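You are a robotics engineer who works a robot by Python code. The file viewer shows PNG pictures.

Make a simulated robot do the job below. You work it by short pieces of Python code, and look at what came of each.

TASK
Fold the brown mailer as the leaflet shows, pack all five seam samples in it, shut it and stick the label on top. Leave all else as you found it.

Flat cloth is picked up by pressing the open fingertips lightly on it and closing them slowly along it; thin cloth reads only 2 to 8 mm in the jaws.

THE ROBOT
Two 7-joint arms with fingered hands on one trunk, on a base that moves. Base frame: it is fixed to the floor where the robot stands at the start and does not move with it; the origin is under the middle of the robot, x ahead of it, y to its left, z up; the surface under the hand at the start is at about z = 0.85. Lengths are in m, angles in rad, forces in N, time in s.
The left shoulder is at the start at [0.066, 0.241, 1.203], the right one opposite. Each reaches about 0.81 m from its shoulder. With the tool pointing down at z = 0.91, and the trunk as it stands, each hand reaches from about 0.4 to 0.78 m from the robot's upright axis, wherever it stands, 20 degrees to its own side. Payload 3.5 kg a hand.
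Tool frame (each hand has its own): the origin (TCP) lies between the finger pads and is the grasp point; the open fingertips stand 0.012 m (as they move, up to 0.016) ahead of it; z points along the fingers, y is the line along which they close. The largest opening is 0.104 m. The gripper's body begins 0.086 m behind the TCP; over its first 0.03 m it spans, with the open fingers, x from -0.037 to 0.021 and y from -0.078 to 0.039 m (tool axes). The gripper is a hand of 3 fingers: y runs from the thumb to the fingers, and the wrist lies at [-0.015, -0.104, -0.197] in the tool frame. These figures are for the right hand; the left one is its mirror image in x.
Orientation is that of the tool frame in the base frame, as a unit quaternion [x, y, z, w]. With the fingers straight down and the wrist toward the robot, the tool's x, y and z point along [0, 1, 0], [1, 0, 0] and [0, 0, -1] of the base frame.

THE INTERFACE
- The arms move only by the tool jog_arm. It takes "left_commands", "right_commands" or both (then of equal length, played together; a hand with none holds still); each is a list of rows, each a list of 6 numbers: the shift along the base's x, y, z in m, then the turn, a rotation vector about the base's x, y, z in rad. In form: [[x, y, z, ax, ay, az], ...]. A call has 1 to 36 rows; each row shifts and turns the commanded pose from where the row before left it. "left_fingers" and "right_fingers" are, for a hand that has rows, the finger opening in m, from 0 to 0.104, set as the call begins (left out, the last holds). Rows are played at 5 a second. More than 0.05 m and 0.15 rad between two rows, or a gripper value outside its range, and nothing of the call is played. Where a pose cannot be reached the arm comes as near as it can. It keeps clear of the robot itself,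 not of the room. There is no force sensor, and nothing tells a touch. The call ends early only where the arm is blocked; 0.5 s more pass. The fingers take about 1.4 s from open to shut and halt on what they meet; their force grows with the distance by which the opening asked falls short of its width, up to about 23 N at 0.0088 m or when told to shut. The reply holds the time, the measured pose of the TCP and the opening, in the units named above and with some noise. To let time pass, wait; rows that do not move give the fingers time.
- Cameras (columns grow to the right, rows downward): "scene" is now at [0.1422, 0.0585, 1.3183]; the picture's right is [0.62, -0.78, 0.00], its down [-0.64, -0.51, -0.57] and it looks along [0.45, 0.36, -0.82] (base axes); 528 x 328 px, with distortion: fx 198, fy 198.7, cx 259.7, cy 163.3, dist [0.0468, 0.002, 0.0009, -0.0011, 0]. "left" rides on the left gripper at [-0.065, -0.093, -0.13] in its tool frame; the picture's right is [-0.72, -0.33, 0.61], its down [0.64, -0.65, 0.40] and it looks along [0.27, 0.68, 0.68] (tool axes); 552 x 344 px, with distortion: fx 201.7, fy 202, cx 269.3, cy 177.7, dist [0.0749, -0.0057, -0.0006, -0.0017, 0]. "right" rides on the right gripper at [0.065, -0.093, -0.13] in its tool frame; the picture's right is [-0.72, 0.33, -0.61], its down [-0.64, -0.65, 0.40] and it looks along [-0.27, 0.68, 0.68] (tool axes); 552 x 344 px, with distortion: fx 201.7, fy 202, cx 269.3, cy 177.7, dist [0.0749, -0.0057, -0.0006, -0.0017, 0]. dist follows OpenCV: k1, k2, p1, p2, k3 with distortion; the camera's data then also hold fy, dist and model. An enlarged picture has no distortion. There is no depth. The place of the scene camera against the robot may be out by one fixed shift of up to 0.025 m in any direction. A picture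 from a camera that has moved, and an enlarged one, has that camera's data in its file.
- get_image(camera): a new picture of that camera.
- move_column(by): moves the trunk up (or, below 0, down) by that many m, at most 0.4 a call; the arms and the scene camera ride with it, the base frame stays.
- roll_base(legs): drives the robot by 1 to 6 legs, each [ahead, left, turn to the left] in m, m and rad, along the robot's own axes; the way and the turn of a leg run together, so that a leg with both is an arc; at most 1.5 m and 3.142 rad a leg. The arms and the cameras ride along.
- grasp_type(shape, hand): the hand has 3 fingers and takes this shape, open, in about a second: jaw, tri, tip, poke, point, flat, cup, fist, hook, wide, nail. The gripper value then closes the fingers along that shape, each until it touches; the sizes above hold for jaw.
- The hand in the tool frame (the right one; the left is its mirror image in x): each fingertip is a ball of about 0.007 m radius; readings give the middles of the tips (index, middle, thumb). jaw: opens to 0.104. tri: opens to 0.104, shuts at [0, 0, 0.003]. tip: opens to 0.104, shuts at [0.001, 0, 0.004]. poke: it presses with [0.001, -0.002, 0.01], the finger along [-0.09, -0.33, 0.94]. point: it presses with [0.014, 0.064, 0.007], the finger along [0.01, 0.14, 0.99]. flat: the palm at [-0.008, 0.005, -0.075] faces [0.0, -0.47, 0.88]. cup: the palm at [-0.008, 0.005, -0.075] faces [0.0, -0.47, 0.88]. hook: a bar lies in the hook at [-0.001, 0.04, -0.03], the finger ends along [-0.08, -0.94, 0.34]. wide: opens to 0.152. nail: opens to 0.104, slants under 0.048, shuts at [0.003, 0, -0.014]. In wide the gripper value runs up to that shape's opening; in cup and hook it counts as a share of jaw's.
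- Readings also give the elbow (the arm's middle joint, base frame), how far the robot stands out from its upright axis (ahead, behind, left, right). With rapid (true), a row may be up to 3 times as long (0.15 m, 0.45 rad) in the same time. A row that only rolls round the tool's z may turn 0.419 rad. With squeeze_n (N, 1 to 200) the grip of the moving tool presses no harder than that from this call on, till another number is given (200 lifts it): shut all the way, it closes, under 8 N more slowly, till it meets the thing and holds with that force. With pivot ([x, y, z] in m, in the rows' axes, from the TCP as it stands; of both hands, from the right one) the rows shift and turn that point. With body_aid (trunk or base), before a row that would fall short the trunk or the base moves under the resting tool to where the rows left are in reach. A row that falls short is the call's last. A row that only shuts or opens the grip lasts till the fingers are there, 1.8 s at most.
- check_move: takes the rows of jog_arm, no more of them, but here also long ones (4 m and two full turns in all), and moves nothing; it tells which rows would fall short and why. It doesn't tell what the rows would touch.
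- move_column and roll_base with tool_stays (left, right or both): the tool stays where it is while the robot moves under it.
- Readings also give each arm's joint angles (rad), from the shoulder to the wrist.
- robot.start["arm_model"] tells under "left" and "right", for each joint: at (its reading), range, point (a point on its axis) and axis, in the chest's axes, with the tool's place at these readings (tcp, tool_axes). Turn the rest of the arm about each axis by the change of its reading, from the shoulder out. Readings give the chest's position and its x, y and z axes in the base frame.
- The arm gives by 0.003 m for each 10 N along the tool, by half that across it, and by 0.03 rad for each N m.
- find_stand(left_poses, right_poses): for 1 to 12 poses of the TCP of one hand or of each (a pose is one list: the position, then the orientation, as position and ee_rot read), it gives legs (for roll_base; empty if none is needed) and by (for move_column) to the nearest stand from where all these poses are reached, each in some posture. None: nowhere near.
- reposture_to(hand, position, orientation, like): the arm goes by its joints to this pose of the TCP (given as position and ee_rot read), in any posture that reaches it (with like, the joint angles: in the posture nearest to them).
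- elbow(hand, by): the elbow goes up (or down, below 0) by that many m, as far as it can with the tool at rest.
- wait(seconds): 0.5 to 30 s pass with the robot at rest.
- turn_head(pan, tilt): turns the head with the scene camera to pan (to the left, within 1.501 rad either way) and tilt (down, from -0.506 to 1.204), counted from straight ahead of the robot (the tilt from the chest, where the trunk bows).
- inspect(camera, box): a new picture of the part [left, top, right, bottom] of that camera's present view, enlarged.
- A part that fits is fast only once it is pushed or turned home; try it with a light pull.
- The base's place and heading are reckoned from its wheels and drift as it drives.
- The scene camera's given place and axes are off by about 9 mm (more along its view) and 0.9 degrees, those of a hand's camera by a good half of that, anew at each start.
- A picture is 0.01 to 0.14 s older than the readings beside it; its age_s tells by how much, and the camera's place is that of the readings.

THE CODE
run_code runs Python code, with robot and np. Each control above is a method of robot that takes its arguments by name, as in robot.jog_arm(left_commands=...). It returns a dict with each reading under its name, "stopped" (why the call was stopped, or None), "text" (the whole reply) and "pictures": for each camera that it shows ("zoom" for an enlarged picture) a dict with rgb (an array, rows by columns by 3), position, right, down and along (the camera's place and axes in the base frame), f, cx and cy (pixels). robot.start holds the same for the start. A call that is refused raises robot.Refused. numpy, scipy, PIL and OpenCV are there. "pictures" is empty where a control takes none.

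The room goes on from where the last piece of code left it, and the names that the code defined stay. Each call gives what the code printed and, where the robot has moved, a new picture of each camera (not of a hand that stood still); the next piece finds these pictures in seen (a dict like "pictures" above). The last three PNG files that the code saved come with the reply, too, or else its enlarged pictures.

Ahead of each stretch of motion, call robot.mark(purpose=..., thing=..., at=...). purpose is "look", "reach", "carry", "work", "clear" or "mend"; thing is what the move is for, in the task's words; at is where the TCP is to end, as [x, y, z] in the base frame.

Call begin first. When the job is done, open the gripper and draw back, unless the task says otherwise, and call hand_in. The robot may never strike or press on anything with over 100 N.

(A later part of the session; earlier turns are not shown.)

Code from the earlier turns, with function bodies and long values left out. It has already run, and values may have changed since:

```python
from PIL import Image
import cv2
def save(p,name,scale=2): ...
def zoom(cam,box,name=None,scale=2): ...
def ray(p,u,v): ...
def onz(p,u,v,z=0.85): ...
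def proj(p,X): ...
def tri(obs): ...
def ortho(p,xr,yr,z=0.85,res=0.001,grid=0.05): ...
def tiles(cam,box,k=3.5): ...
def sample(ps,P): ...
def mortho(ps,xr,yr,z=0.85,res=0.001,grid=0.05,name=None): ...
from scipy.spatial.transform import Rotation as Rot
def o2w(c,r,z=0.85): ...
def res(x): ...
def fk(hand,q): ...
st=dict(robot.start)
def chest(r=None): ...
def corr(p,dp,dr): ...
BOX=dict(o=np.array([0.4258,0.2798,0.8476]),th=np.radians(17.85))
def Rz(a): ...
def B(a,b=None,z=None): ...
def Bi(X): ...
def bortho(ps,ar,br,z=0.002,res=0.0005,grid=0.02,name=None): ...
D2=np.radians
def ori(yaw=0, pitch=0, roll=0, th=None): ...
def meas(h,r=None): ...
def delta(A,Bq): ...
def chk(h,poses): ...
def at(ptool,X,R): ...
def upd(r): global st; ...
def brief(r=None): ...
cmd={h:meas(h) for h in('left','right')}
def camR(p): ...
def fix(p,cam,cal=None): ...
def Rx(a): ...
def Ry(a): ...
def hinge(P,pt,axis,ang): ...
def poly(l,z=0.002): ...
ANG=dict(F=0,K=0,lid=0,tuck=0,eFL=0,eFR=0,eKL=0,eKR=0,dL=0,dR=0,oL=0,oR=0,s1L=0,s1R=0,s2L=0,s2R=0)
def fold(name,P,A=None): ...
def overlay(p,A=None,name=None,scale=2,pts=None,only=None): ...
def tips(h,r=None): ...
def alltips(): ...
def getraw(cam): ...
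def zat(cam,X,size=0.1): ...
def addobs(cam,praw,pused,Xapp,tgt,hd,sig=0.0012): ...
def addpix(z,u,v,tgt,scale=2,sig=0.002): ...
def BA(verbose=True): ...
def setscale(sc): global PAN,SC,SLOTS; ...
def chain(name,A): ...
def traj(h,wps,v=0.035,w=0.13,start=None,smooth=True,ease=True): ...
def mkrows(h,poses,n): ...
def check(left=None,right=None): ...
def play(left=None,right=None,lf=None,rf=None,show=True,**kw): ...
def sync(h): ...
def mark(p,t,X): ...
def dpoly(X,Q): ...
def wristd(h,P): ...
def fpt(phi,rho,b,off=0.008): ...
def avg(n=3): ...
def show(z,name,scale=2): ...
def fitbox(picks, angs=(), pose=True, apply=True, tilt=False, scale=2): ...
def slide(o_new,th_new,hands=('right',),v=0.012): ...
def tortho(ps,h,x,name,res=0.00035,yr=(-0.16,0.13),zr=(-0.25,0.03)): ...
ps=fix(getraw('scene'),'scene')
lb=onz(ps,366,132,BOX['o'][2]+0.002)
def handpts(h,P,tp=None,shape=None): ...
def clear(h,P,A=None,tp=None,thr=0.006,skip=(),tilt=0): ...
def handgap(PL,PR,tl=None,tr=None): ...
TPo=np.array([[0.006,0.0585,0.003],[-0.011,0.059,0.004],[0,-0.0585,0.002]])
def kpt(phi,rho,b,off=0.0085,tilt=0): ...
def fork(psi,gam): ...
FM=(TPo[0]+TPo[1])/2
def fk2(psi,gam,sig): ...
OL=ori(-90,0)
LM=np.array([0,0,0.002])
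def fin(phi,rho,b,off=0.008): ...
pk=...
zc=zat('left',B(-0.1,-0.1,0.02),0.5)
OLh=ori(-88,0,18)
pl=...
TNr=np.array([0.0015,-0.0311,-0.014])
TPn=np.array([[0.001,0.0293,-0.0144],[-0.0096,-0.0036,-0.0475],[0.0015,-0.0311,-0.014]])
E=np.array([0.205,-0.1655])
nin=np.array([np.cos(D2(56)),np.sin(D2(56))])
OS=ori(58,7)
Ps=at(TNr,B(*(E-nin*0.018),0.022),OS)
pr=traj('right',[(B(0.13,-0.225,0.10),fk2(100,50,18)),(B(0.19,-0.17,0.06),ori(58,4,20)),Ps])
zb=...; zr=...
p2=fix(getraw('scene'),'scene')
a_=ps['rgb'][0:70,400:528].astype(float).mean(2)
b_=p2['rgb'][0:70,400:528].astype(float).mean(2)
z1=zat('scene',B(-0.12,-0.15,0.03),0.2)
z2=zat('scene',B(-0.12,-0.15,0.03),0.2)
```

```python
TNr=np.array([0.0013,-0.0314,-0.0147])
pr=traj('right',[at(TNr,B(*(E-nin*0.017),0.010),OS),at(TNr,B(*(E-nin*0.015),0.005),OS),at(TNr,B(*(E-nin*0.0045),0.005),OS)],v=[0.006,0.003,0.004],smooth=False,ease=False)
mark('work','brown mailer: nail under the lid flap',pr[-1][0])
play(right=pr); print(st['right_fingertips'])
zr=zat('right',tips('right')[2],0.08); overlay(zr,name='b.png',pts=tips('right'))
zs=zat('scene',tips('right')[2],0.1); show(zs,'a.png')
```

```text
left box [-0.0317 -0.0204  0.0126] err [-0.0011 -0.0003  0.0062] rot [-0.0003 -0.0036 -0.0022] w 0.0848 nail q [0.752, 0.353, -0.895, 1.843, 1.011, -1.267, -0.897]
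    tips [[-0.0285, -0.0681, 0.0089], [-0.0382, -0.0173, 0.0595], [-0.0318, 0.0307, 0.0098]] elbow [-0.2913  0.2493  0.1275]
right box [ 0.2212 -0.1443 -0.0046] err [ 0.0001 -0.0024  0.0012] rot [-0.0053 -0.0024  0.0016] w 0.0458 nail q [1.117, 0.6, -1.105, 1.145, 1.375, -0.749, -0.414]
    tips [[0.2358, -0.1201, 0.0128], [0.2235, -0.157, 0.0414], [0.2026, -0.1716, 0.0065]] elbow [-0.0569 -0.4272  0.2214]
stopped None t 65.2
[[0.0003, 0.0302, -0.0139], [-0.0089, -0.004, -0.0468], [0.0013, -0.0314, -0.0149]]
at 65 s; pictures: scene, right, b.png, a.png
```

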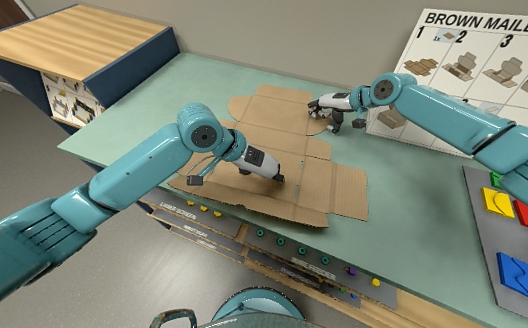

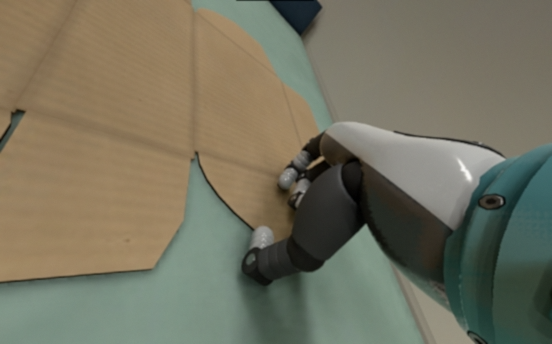

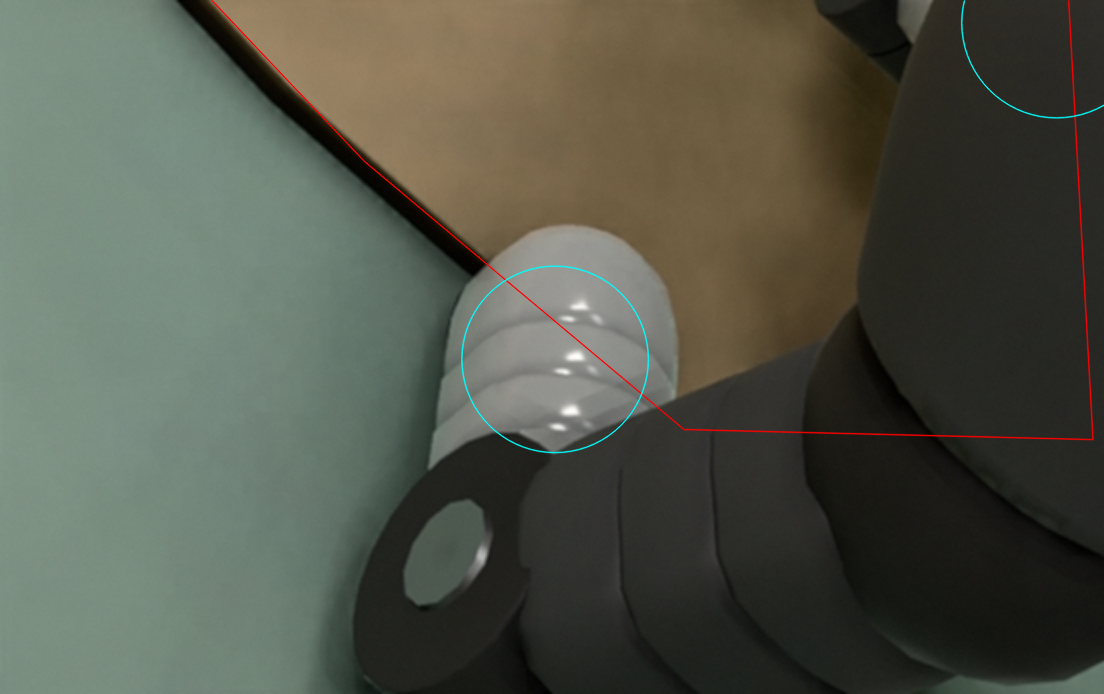

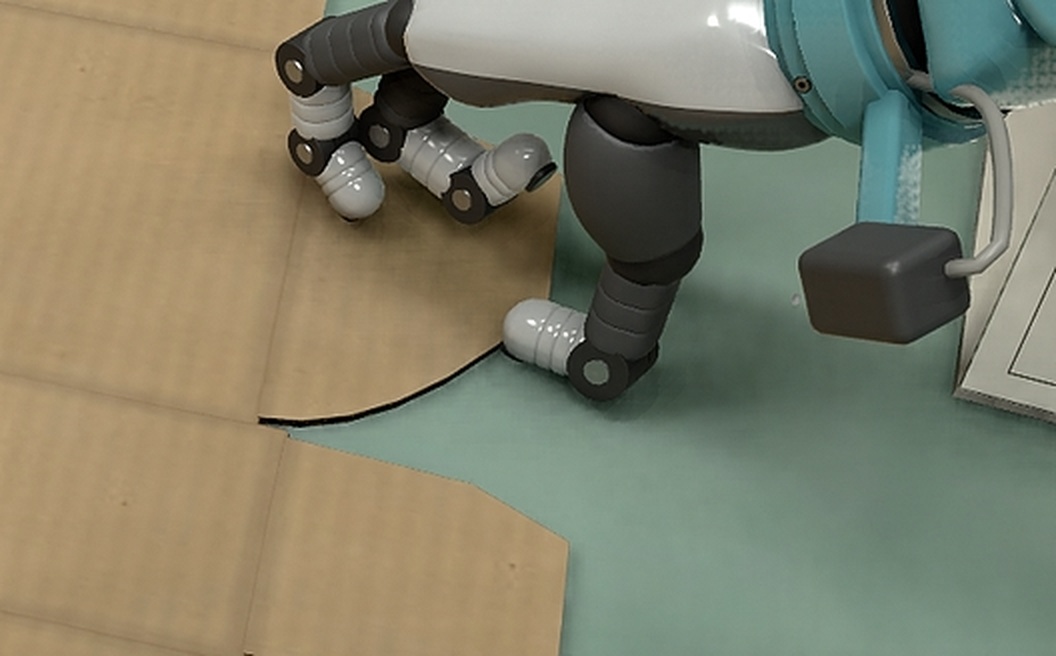

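```python
pr=traj('right',[at(TNr,B(*(E-nin*0.002),0.005),OS),at(TNr,B(*(E-nin*0.0015),0.010),OS),at(TNr,B(*(E-nin*0.0005),0.024),ori(58,12))],v=[0.003,0.003,0.005],smooth=False,ease=False)
mark('work','brown mailer: lift the lid flap',pr[-1][0])
play(right=pr); print(st['right_fingertips'])
zr=zat('right',tips('right')[2],0.16); overlay(zr,name='b.png',pts=tips('right'))
zs=zat('scene',tips('right')[2],0.1); overlay(zs,name='a.png');
```

```text
left box [-0.0305 -0.0209  0.0131] err [ 0.0001 -0.0009  0.0067] rot [-0.0003 -0.0036 -0.0022] w 0.0848 nail q [0.752, 0.353, -0.895, 1.845, 1.009, -1.269, -0.894]
    tips [[-0.0274, -0.0687, 0.0094], [-0.037, -0.0178, 0.06], [-0.0307, 0.0301, 0.0103]] elbow [-0.2913  0.2493  0.1275]
right box [ 0.2233 -0.1379  0.0154] err [-0.0005  0.     -0.0007] rot [-0.0045  0.0011  0.0002] w 0.0439 nail q [1.094, 0.634, -1.065, 1.21, 1.396, -0.7, -0.419]
    tips [[0.2371, -0.1151, 0.0352], [0.2236, -0.154, 0.0604], [0.2039, -0.1654, 0.0225]] elbow [-0.0578 -0.4361  0.2137]
stopped None t 67.0
[[0.0003, 0.0302, -0.0139], [-0.0089, -0.004, -0.0468], [0.0019, -0.0314, -0.0138]]
at 67 s; pictures: scene, right, b.png, a.png
```

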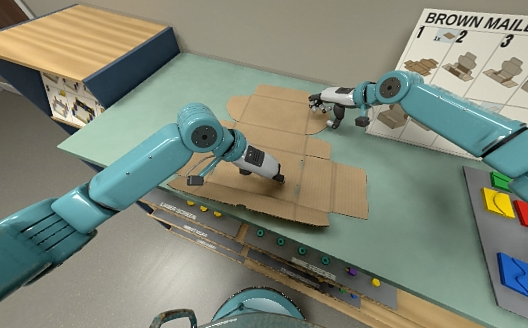

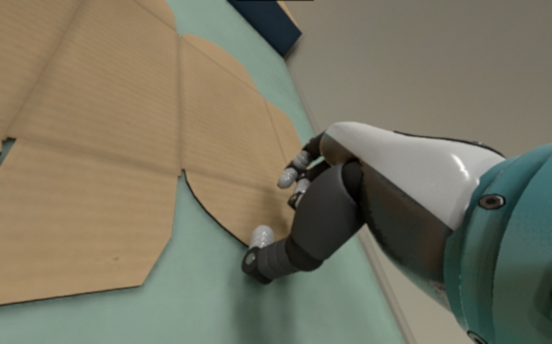

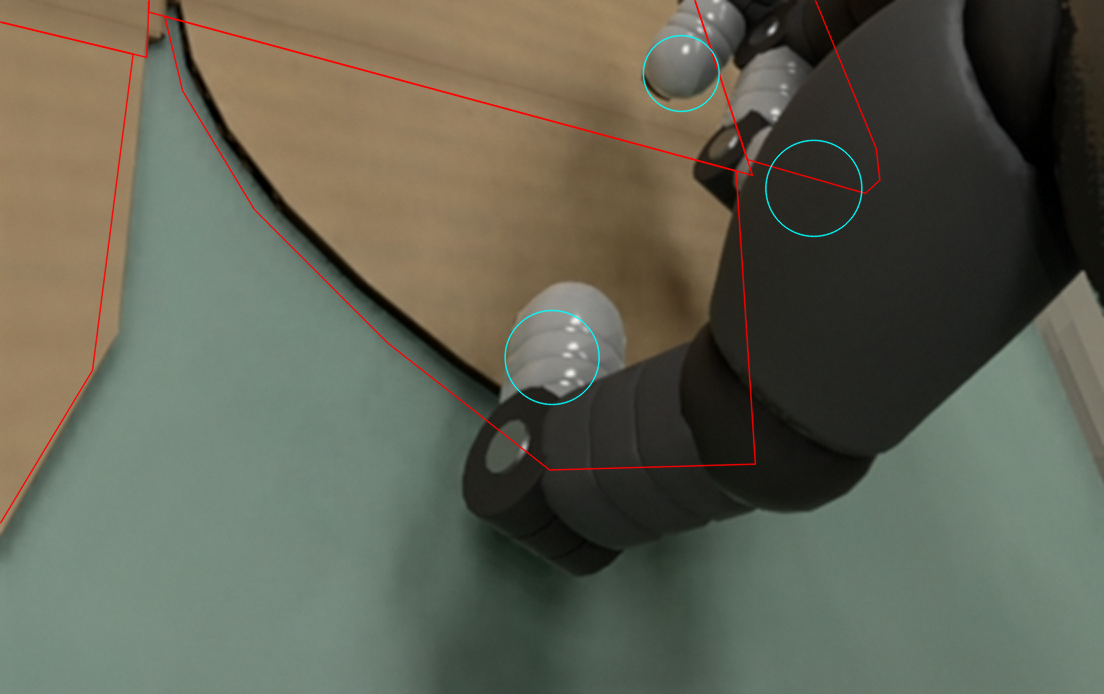

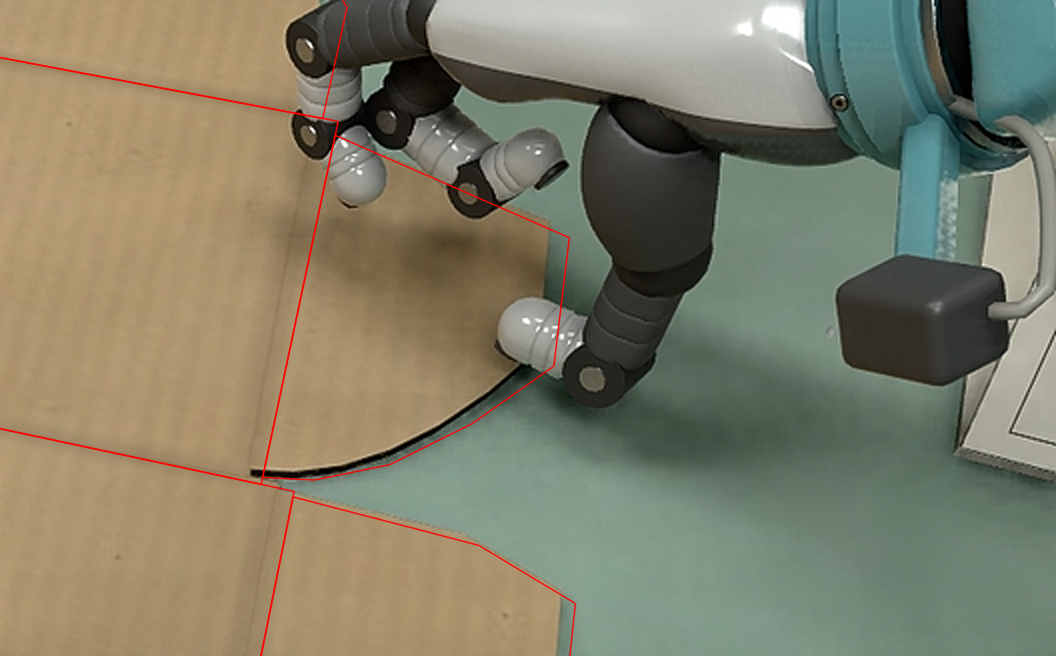

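```python
zb=zat('scene',B(0.1,-0.05,0.0),0.55); overlay(zb,name='a.png',pts=alltips())
zs=zat('scene',tips('right')[2],0.05); p=zs; uv=proj(p,tips('right')[2])[0]
Image.fromarray(p['rgb']).crop((int(uv[0]-110),int(uv[1]-110),int(uv[0]+70),int(uv[1]+50))).resize((1080,960),Image.LANCZOS).save('b.png')
zl=zat('left',tips('right')[2],0.05); show(zl,'c.png')
```

```text
at 67 s; pictures: a.png, b.png, c.png
```

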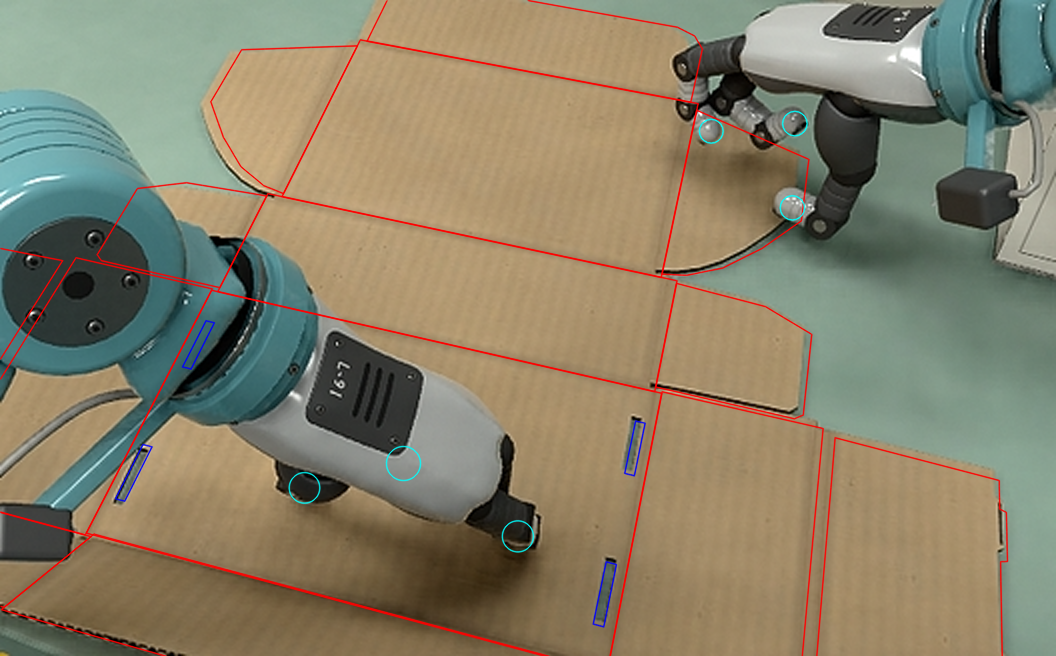

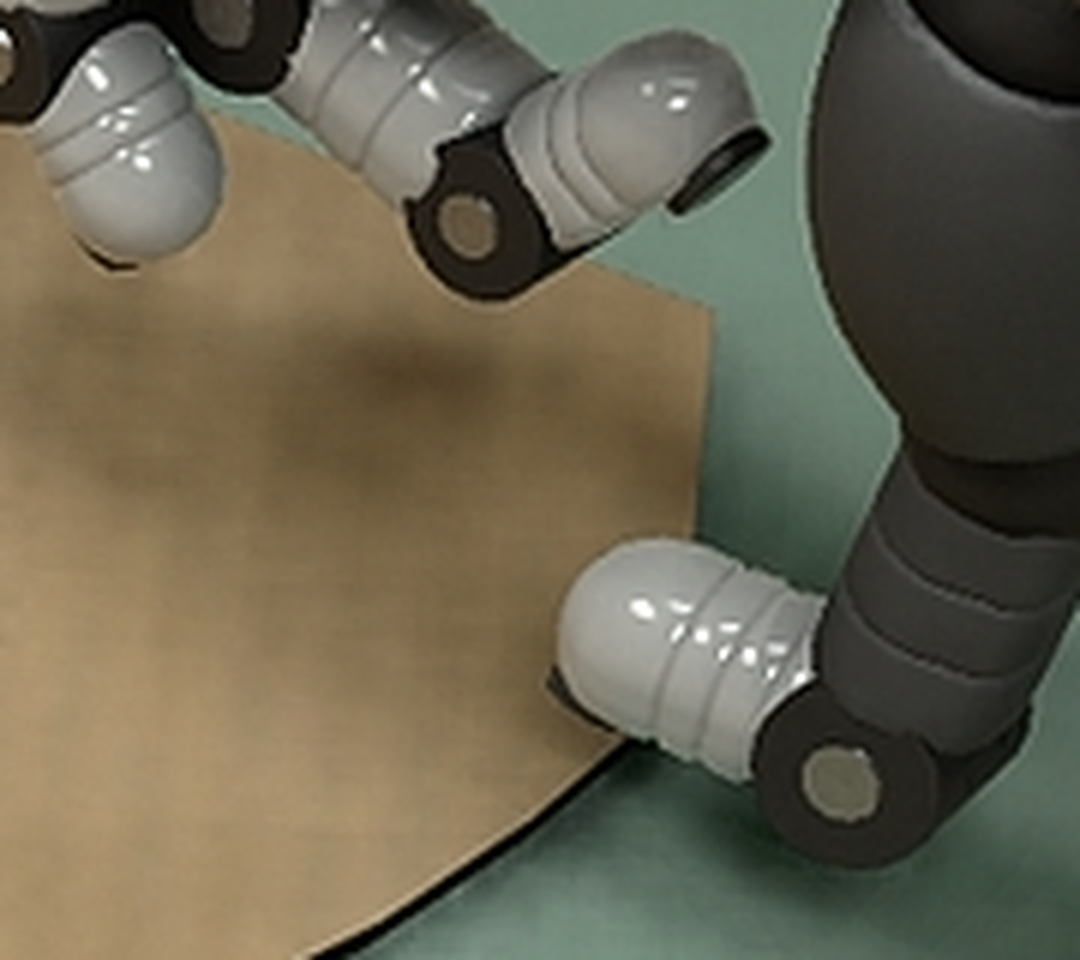

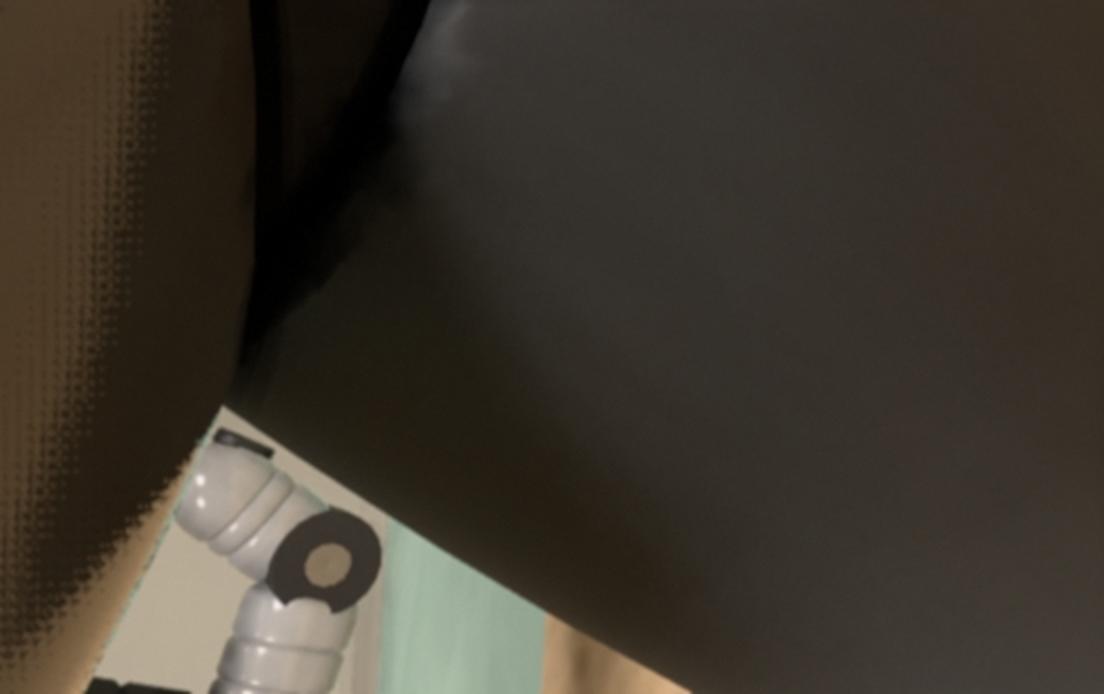

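```python
fitbox([(zb,633,446,'base',40.8,-112.6),(zb,605,592,'base',-40.8,-112.6),(zb,131,474,'base',-40.8,112.6),(zb,202,105,'dL',221,177),(zb,232,51,'dL',274,177),(zb,805,332,'eKR',138,-189),(zb,997,474,'iR',71.5,-281.5)])
zl=zat('scene',lb+[0.04,-0.08,0.13],0.5); 
lb=onz(ps,366,132,0.853); lb2=onz(ps,500,165,0.853); e1=(lb2-lb)/np.linalg.norm(lb2-lb); o,d=ray(ps,424,8); lt=o+d*((lb-o)@e1)/(d@e1)
LEAF=np.array([lb,lt,lt+e1*0.42,lb+e1*0.42]); print(np.degrees(np.arctan2(e1[1],e1[0])),Bi(LEAF))
overlay(zl,name='a.png',pts=np.vstack([LEAF[:2],lb2]),only=[])
def pinchF(wall,side):
    # hand for pinching the front wall (at angle wall), swung toward the left by side about the pinch axis
    R=ori(0,90-wall); return Rot.from_rotvec(R[:,1]*D2(-side)).as_matrix()@R
TNc=np.array([0.0,0.0,-0.014]); TPl=np.array([[-0.001,0.022,-0.014],[0.0096,-0.0036,-0.0475],[-0.0015,-0.023,-0.014]])
O1=pinchF(52,48); O2=pinchF(75,62)
G0=at(TNc,fpt(36,0.063,0.03,0.0),O1); Gp=at(TNc,fpt(36,0.10,0.045,0.0),O1)
def lifted(h,wall):
    t=np.arcsin(h/0.452); fc=np.array([0.375-0.452*np.cos(t),0.03,h]); return B(fc+0.063*np.array([-np.cos(D2(wall)),0,np.sin(D2(wall))]))
G1=at(TNc,lifted(0.05,58),pinchF(62,55)); G2=at(TNc,lifted(0.14,72),O2)
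pl=traj('left',[(B(-0.035,-0.015,0.04),cmd['left'][1]),(B(-0.12,0.04,0.10),ori(-65,15,0)),Gp])
print(Bi(G0[0]+O1@[0.015,-0.104,-0.197]),[round(wristd('left',P),2) for P in pl+[G0,G1,G2]]); print([clear('left',P,None,TPl) for P in pl[3:]+[G0]])
check(pl+[G0,G1,G2])
```

```text
move [-0.0011  0.0006] turn 0.82  {} res mm [0.3 0.2 1.1 0.7 0.3 1.  0.8]
-92.10571489105594 [[ 0.217  -0.2836  0.0016]
 [ 0.3786 -0.3014  0.2575]
 [ 0.3327 -0.7189  0.2575]
 [ 0.1711 -0.7011  0.0016]]
[-0.2781  0.176   0.0617] [0.39, 0.37, 0.35, 0.32, 0.3, 0.29, 0.28, 0.28, 0.27, 0.27, 0.27, 0.28, 0.29, 0.3, 0.31, 0.34, 0.3, 0.28]
[{}, {}, {}, {}, {}, {}, {}, {}, {}, {}, {}, {}, {'thumb/table': 0.004, 'finger/F': 0.002}]
left: every row is in reach
at 67 s; pictures: scene, a.png
```

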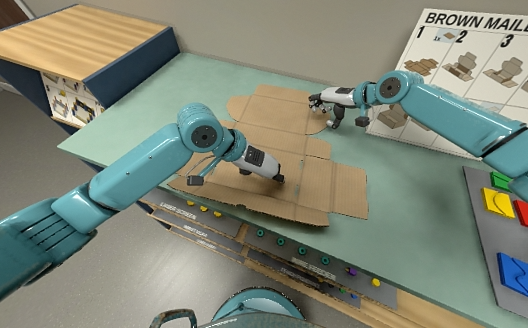

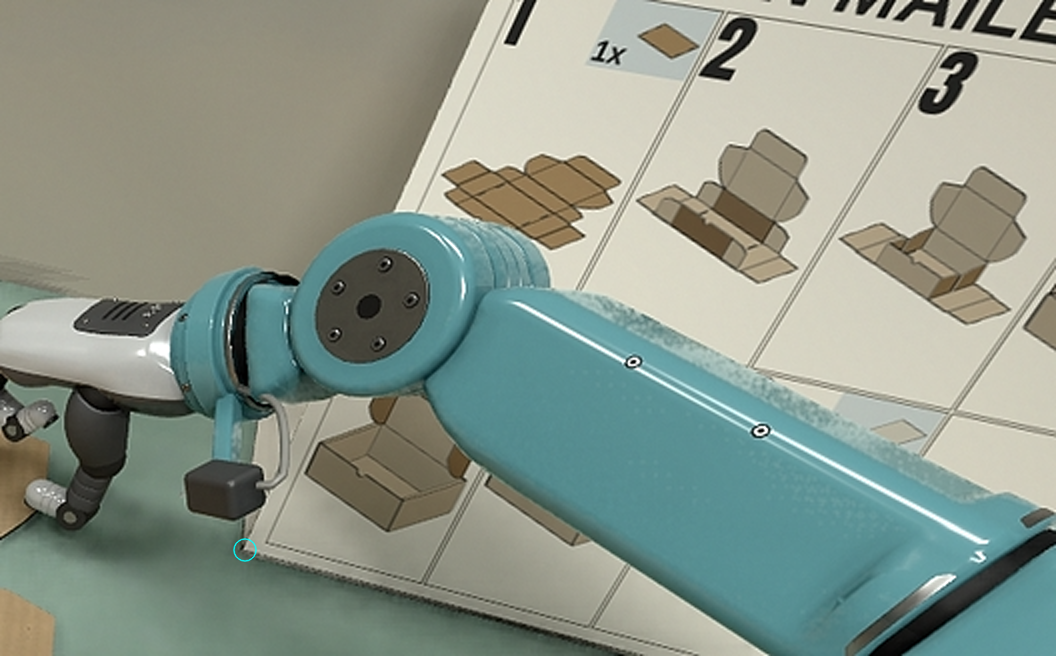

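```python
def safe(h,poses,A=None,tp=None,skip=(),lim=0.0):
    bad={}
    for i,P in enumerate(poses):
        for k,v in clear(h,P,A,tp,skip=skip).items():
            if v<(0.01 if 'leaf' in k else lim): bad[k]=min(bad.get(k,(9,0)),(v,i))
    if bad: print(h,'TOO NEAR',bad)
    return not bad
pr=traj('right',[(B(0.20,-0.20,0.055),ori(70,14)),(B(0.15,-0.29,0.075),ori(88,14))],v=0.02)
if check(pl,pr) and safe('left',pl[2:],tp=TPl) and safe('right',pr):
    mark('reach','brown mailer: pinch the front wall (left), beside the back wall (right)',Gp[0])
    play(pl,pr,lf=0.034,show=False)
    upd(robot.grasp_type(shape='flat',hand='right')); brief(); print(st['right_fingertips'],st['left_fingertips'])
    zs=zat('scene',meas('right')[0]+[0,0,0.05],0.35); overlay(zs,name='a.png',pts=alltips())
    zl=zat('left',tips('left')[2],0.25); overlay(zl,name='b.png',pts=tips('left'))
    tortho([fix(getraw('right'),'right')],'right',0.008,'c.png',yr=(-0.09,0.13),zr=(-0.14,0.03),res=0.00025)
```

```text
left: every row is in reach
right: every row is in reach
left box [-0.1509  0.0352  0.052 ] err [ 0.0009  0.0007 -0.0004] rot [ 0.0005  0.0034 -0.0034] w 0.0344 nail q [-0.401, 0.429, -0.141, 2.227, 1.684, -0.546, -0.771]
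    tips [[-0.1389, 0.0444, 0.0756], [-0.1695, 0.0755, 0.0695], [-0.1782, 0.0451, 0.0461]] elbow [-0.5853  0.2107  0.0994]
right box [ 0.1512 -0.2922  0.0738] err [ 0.0012 -0.0022 -0.0012] rot [-0.0016  0.0039 -0.0031] w 0.096 flat q [1.002, 0.967, -0.82, 1.262, 2.005, -1.243, -1.26]
    tips [[0.1444, -0.2071, 0.1172], [0.1657, -0.199, 0.1103], [0.1035, -0.2521, 0.1304]] elbow [-0.1033 -0.5264  0.2475]
stopped None t 71.4
[[0.0102, 0.0927, -0.0217], [-0.0108, 0.0997, -0.013], [0.0494, 0.0507, -0.0456]] [[-0.0022, 0.0239, -0.0144], [0.0081, -0.0041, -0.0468], [-0.0024, -0.0252, -0.0153]]
at 71 s; pictures: scene, right, left, a.png, b.png, c.png
```

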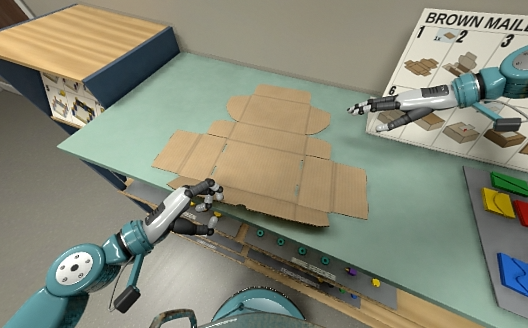

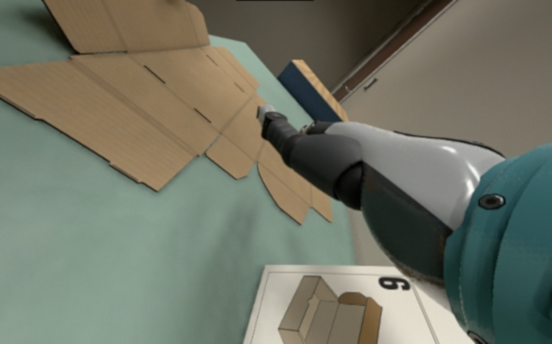

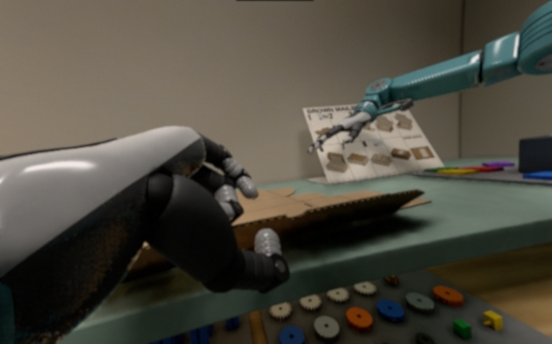

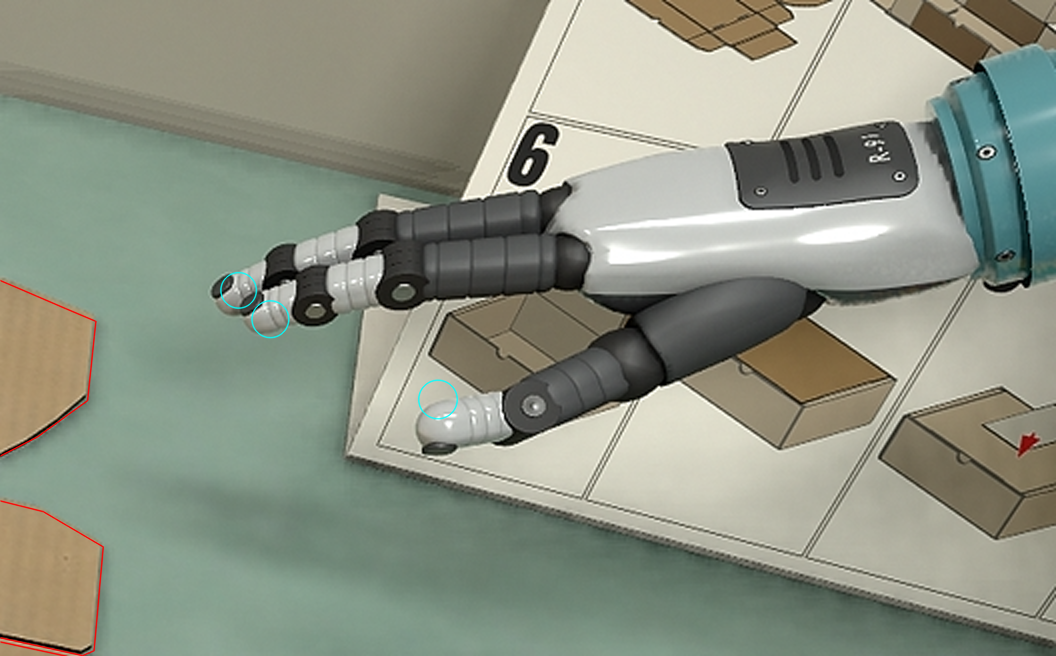

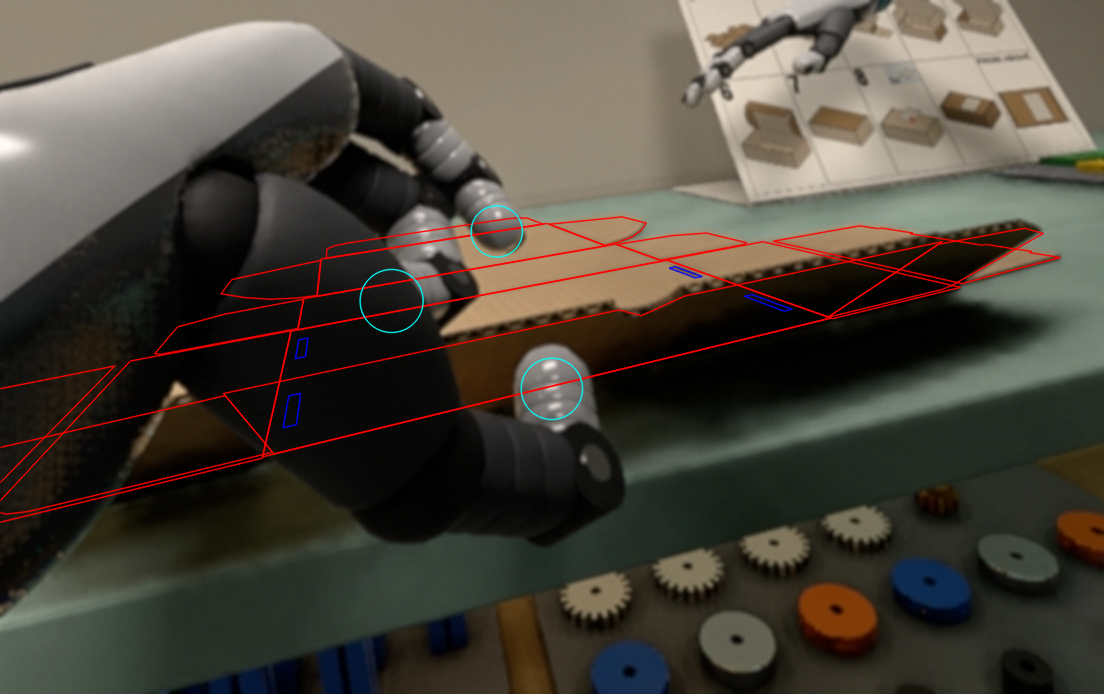

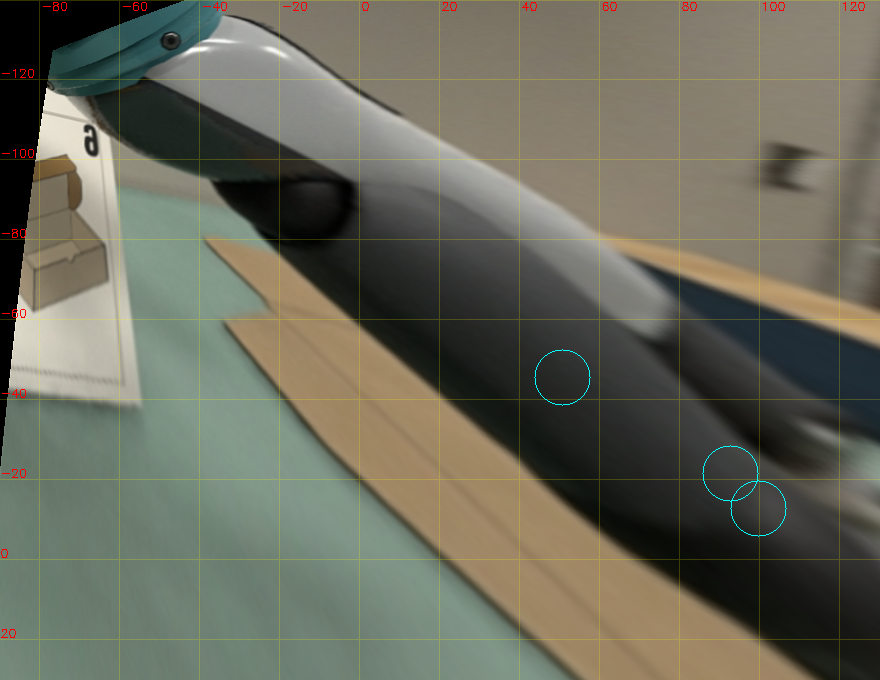

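```python
Oin=fk2(36,40,8)
Ppre=at(FM,B(0.165,-0.215,0.048),Oin)
pr=traj('right',[(B(0.125,-0.27,0.085),fk2(120,60,16)),(B(0.125,-0.265,0.085),fk2(80,44,14)),Ppre])
pl=traj('left',[G0],v=0.01)
print(len(pr),[round(wristd('right',P),2) for P in pr],clear('right',Ppre,None,TPo,thr=0.015))
if check(pl,pr) and safe('right',pr,tp=TPo):
    mark('reach','brown mailer: pinch the front wall (left), beside the back wall (right)',G0[0])
    upd(robot.grasp_type(shape='jaw',hand='right'))
    n=len(pr)-8
    play(pl,pr[:n],show=False); play([cmd['left']],pr[n:],lf=0.0,squeeze_n=10); print(st['left_fingertips'])
    zl=zat('left',tips('left')[2],0.2); overlay(zl,name='b.png',pts=tips('left'))
```

```text
21 [0.51, 0.52, 0.53, 0.54, 0.55, 0.56, 0.57, 0.58, 0.59, 0.59, 0.59, 0.59, 0.58, 0.58, 0.57, 0.57, 0.57, 0.57, 0.57, 0.57, 0.57] {}
left: every row is in reach
right: right hand would fall short: row 9 (row 9: the arm is stretched; short by 0.001 m and 0.087 rad; another posture of the arm reaches the last pose; with body_aid the robot looks for a place from which the rows are in reach)
at 71 s; pictures: scene
```

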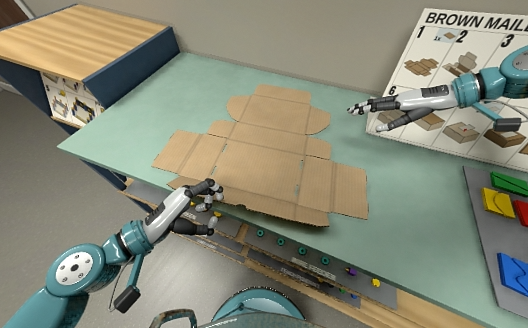

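```python
Ppre=at(FM,B(0.158,-0.215,0.048),Oin)
pr=traj('right',[(B(0.085,-0.27,0.085),fk2(120,56,16)),(B(0.085,-0.26,0.085),fk2(80,42,14)),Ppre])
print(len(pr),[round(wristd('right',P),2) for P in pr],clear('right',Ppre,None,TPo,thr=0.015))
if check(pl,pr) and safe('right',pr,tp=TPo):
    mark('reach','brown mailer: pinch the front wall (left), beside the back wall (right)',G0[0])
    upd(robot.grasp_type(shape='jaw',hand='right'))
    n=len(pr)-9
    play(pl,pr[:n],show=False); play([cmd['left']],pr[n:],lf=0.0,squeeze_n=10); print(st['left_fingertips'])
    zl=zat('left',tips('left')[2],0.2); overlay(zl,name='b.png',pts=tips('left'))
```

```text
21 [0.5, 0.5, 0.51, 0.51, 0.52, 0.52, 0.53, 0.54, 0.54, 0.54, 0.54, 0.54, 0.54, 0.53, 0.53, 0.54, 0.54, 0.55, 0.55, 0.56, 0.56] {}
left: every row is in reach
right: every row is in reach
left box [-0.1233  0.0199  0.0324] err [-0.0015  0.0003  0.0018] rot [ 0.0021  0.0054 -0.0022] w 0.001 nail q [-0.29, 0.372, -0.223, 2.112, 1.635, -0.536, -0.778]
    tips [[-0.1216, 0.0276, 0.047], [-0.1407, 0.0611, 0.0499], [-0.1352, 0.0297, 0.0379]] elbow [-0.554   0.1994  0.0852]
right box [ 0.1355 -0.2523  0.0881] err [ 0.0006 -0.0023 -0.0012] rot [-0.0033  0.0034  0.0052] w 0.0953 jaw q [0.803, 0.703, -0.658, 0.733, 2.461, -1.494, 0.632]
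    tips [[0.1665, -0.2174, 0.0506], [0.1513, -0.2184, 0.0426], [0.1081, -0.2837, 0.1301]] elbow [-0.1088 -0.4746  0.1741]
stopped None t 78.1
[[-0.0026, 0.0103, -0.0128], [0.0094, -0.0032, -0.047], [-0.0021, -0.006, -0.015]]
at 79 s; pictures: scene, right, left, b.png
```

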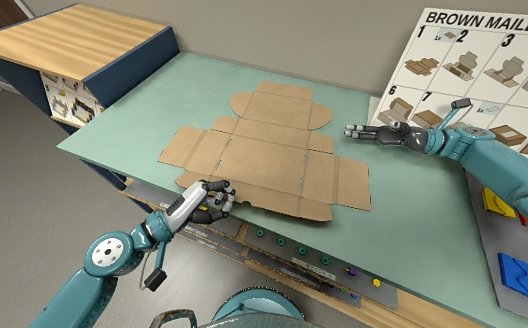

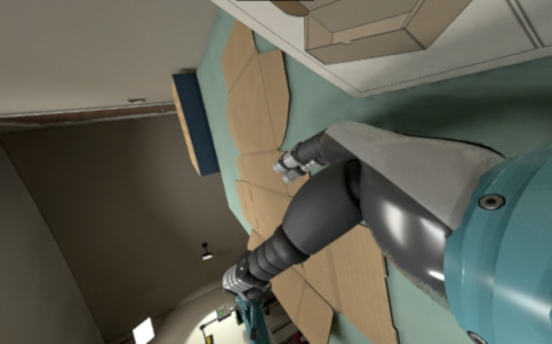

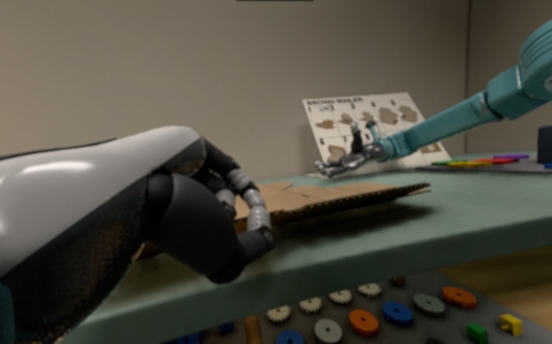

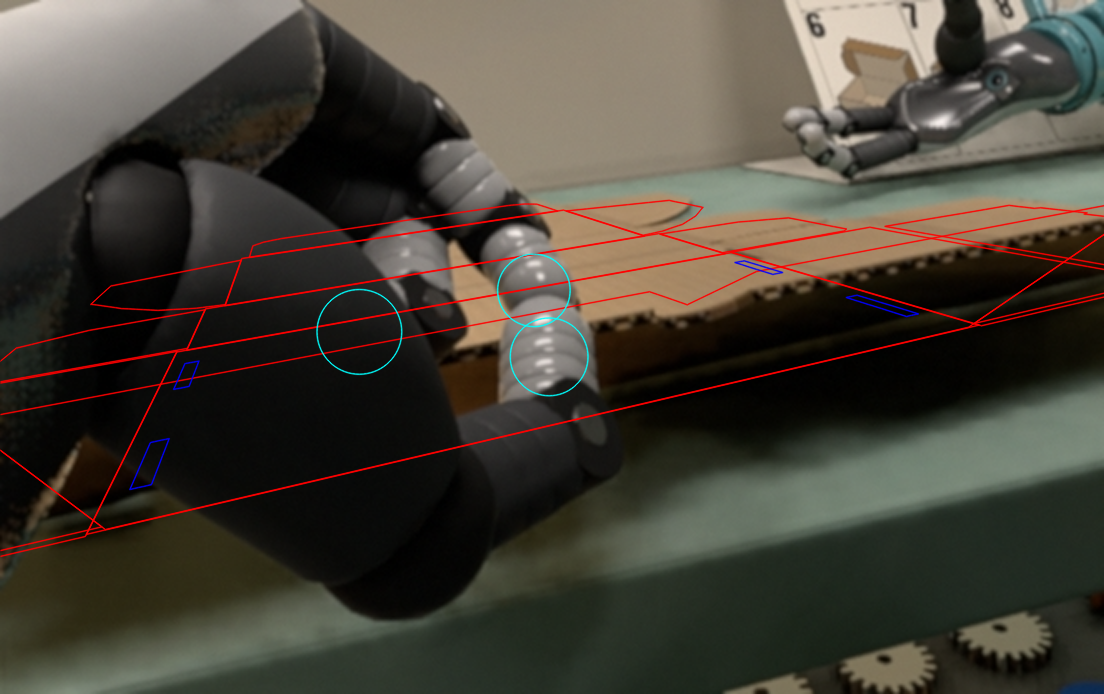

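```python
zb=zat('scene',B(0.03,0.0,0.0),0.7); overlay(zb,name='a.png',pts=alltips()); show(zb,'b.png')
zs=zat('scene',tips('left')[2],0.1); show(zs,'c.png')
```

```text
at 84 s; pictures: a.png, b.png, c.png
```

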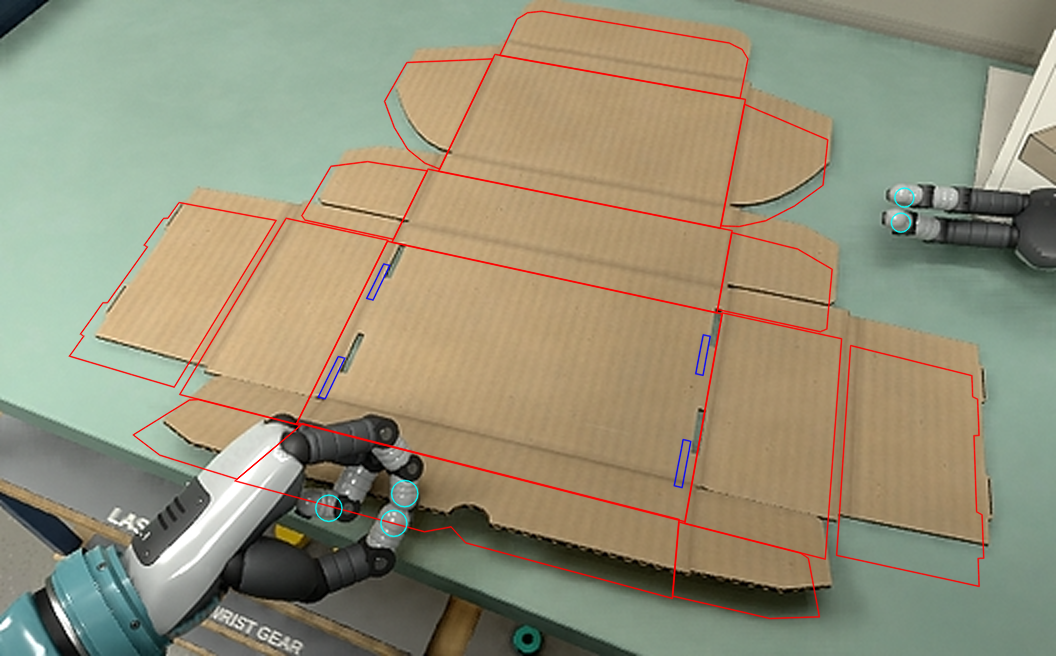

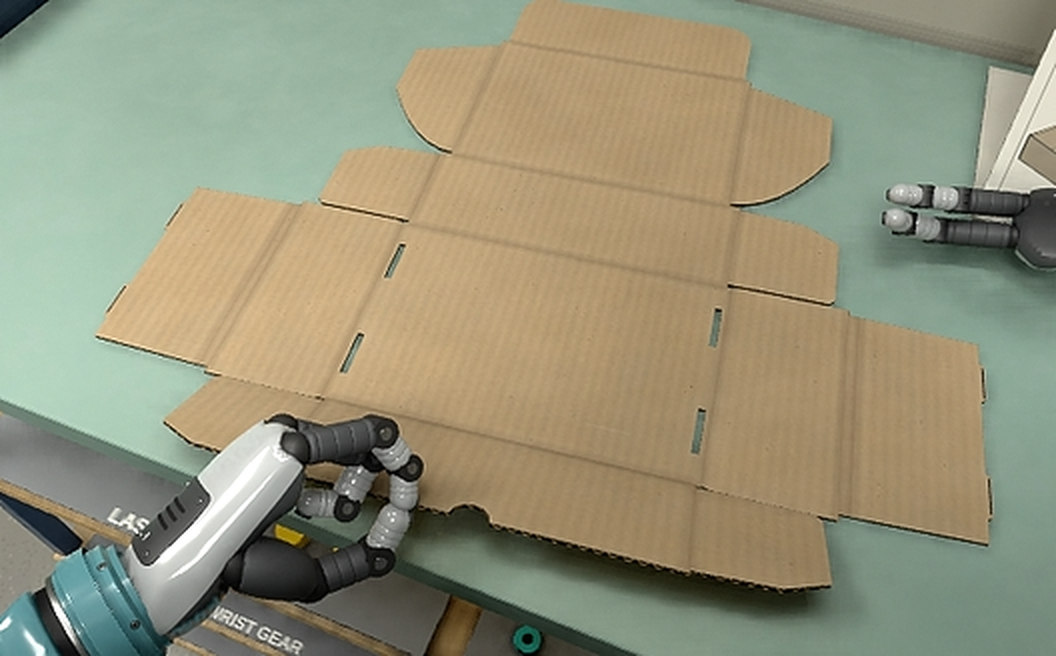

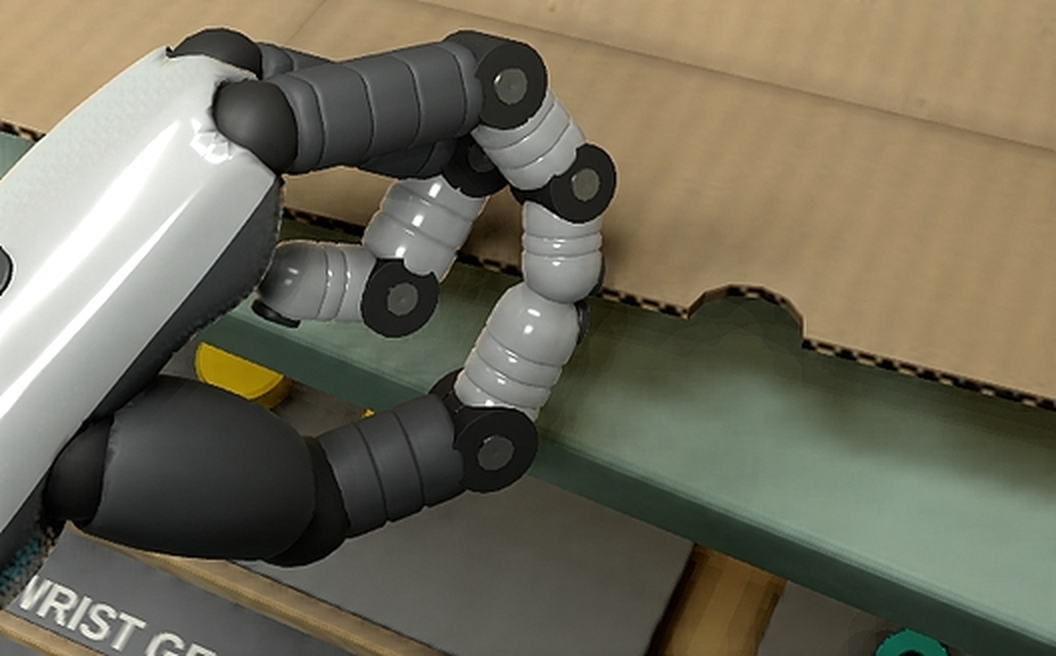

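```python
fitbox([(zb,716,327,'base',40.8,-112.6),(zb,699,431,'base',-40.8,-112.6),(zb,352,353,'base',-40.8,112.6),(zb,395,260,'base',40.8,112.6),(zb,397,87,'dL',221,177),(zb,832,119,'dR',274,-177),(zb,988,545,'iR',-71.5,-281.5),(zb,96,338,'iL',-71.5,281.5),(zb,831,587,'eFR',-138,-189),(zb,164,423,'eFL',-138,189),(zs,803,341,'F',-155.5,-11)],['F'])
w=ANG['F']; O1=pinchF(w+2,45); TJ=np.array([0.002,0,0.003]); TPl=np.array([[-0.006,0.02,0.004],[0.011,0.02,0.004],[0,-0.02,0.002]])
G0=at(TJ,fpt(w,0.054,0.025,-0.002),O1); Gp=at(TJ,fpt(w,0.105,0.05,0.0),O1)
p1=traj('left',[Gp],v=0.015); p2=traj('left',[G0],v=0.012,start=Gp)
print([clear('left',P,None,TPl) for P in p2]); print(clear('left',Gp,None,TPo*[-1,1,1]))
def lifted(h,wall,da=0.0,b=0.025,rho=0.054):
    t=np.arcsin(h/0.452); fc=np.array([0.375-0.452*np.cos(t)+da,b,h]); return B(fc+rho*np.array([-np.cos(D2(wall)),0,np.sin(D2(wall))]))
G1=at(TJ,lifted(0.05,54,-0.015),pinchF(52,52)); G2=at(TJ,lifted(0.15,66,-0.035),pinchF(66,62))
print([round(wristd('left',P),3) for P in(G0,G1,G2)]); check(p1+p2+traj('left',[G1,G2],start=G0))
```

```text
move [ 0.0222 -0.0057] turn 0.8  {'F': 26.9} res mm [0.3 0.1 0.7 0.6 1.1 0.5 0.8 1.9 0.6 0.5 0.4]
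[{'wrist/table': -0.023}, {'wrist/table': -0.027, 'cam/table': 0.004}, {'wrist/table': -0.031, 'cam/table': -0.0}, {'thumb/table': 0.004, 'wrist/table': -0.035, 'cam/table': -0.005}, {'thumb/table': -0.001, 'wrist/table': -0.04, 'cam/table': -0.009}, {'thumb/table': -0.003, 'palm/table': 0.004, 'wrist/table': -0.042, 'cam/table': -0.011}]
{'thumb/table': -0.003, 'wrist/table': -0.02}
[0.396, 0.308, 0.268]
left: every row is in reach
at 86 s; pictures: scene
```

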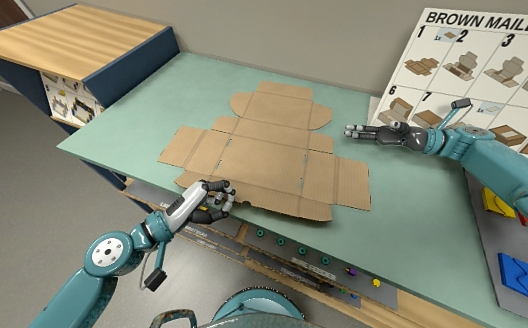

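```python
def pz(z,u,v,h=0.0,scale=2): return onz(z,(u+.5)/scale-.5,(v+.5)/scale-.5,BOX['o'][2]+h)
TE=np.array([pz(zb,2,400),pz(zb,700,652)]); print(TE,Bi(TE),Bi(pz(zs,1000,612)))
clear0=clear
def clear(h,P,A=None,tp=None,thr=0.006,skip=(),tilt=0):
    out={k:v for k,v in clear0(h,P,A,tp,thr,skip,tilt).items() if 'table' not in k}
    for l,X,r in handpts(h,P,tp):
        xe=TE[0,0]+(X[1]-TE[0,1])*(TE[1,0]-TE[0,0])/(TE[1,1]-TE[0,1]); dz=X[2]-BOX['o'][2]; d=(np.hypot(max(xe-X[0],0),max(dz,0)) if X[0]<xe else dz)-r
        if d<thr: out[l+'/table']=round(float(min(out.get(l+'/table',9),d)),3)
    return out
w=36; O1=pinchF(w+3,45); Gp=at(TJ,fpt(w,0.11,0.055,0.0),O1)
p1=traj('left',[Gp],v=0.012); print(clear('left',Gp,dict(F=36),TPo*[-1,1,1]))
mark('mend','brown mailer: pinch the front wall anew',Gp[0])
play(p1,lf=0.03,show=False); upd(robot.grasp_type(shape='jaw',hand='left'))
zb=zat('scene',B(-0.03,0.0,0.0),0.65); overlay(zb,dict(F=36),name='a.png',pts=alltips());
```

```text
[[0.288  0.5861 0.8514]
 [0.2847 0.1456 0.8514]] [[-0.128   0.3084  0.    ]
 [-0.1694 -0.1302  0.    ]] [-0.1721 -0.0557  0.    ]
{}
at 91 s; pictures: scene, left, a.png
```

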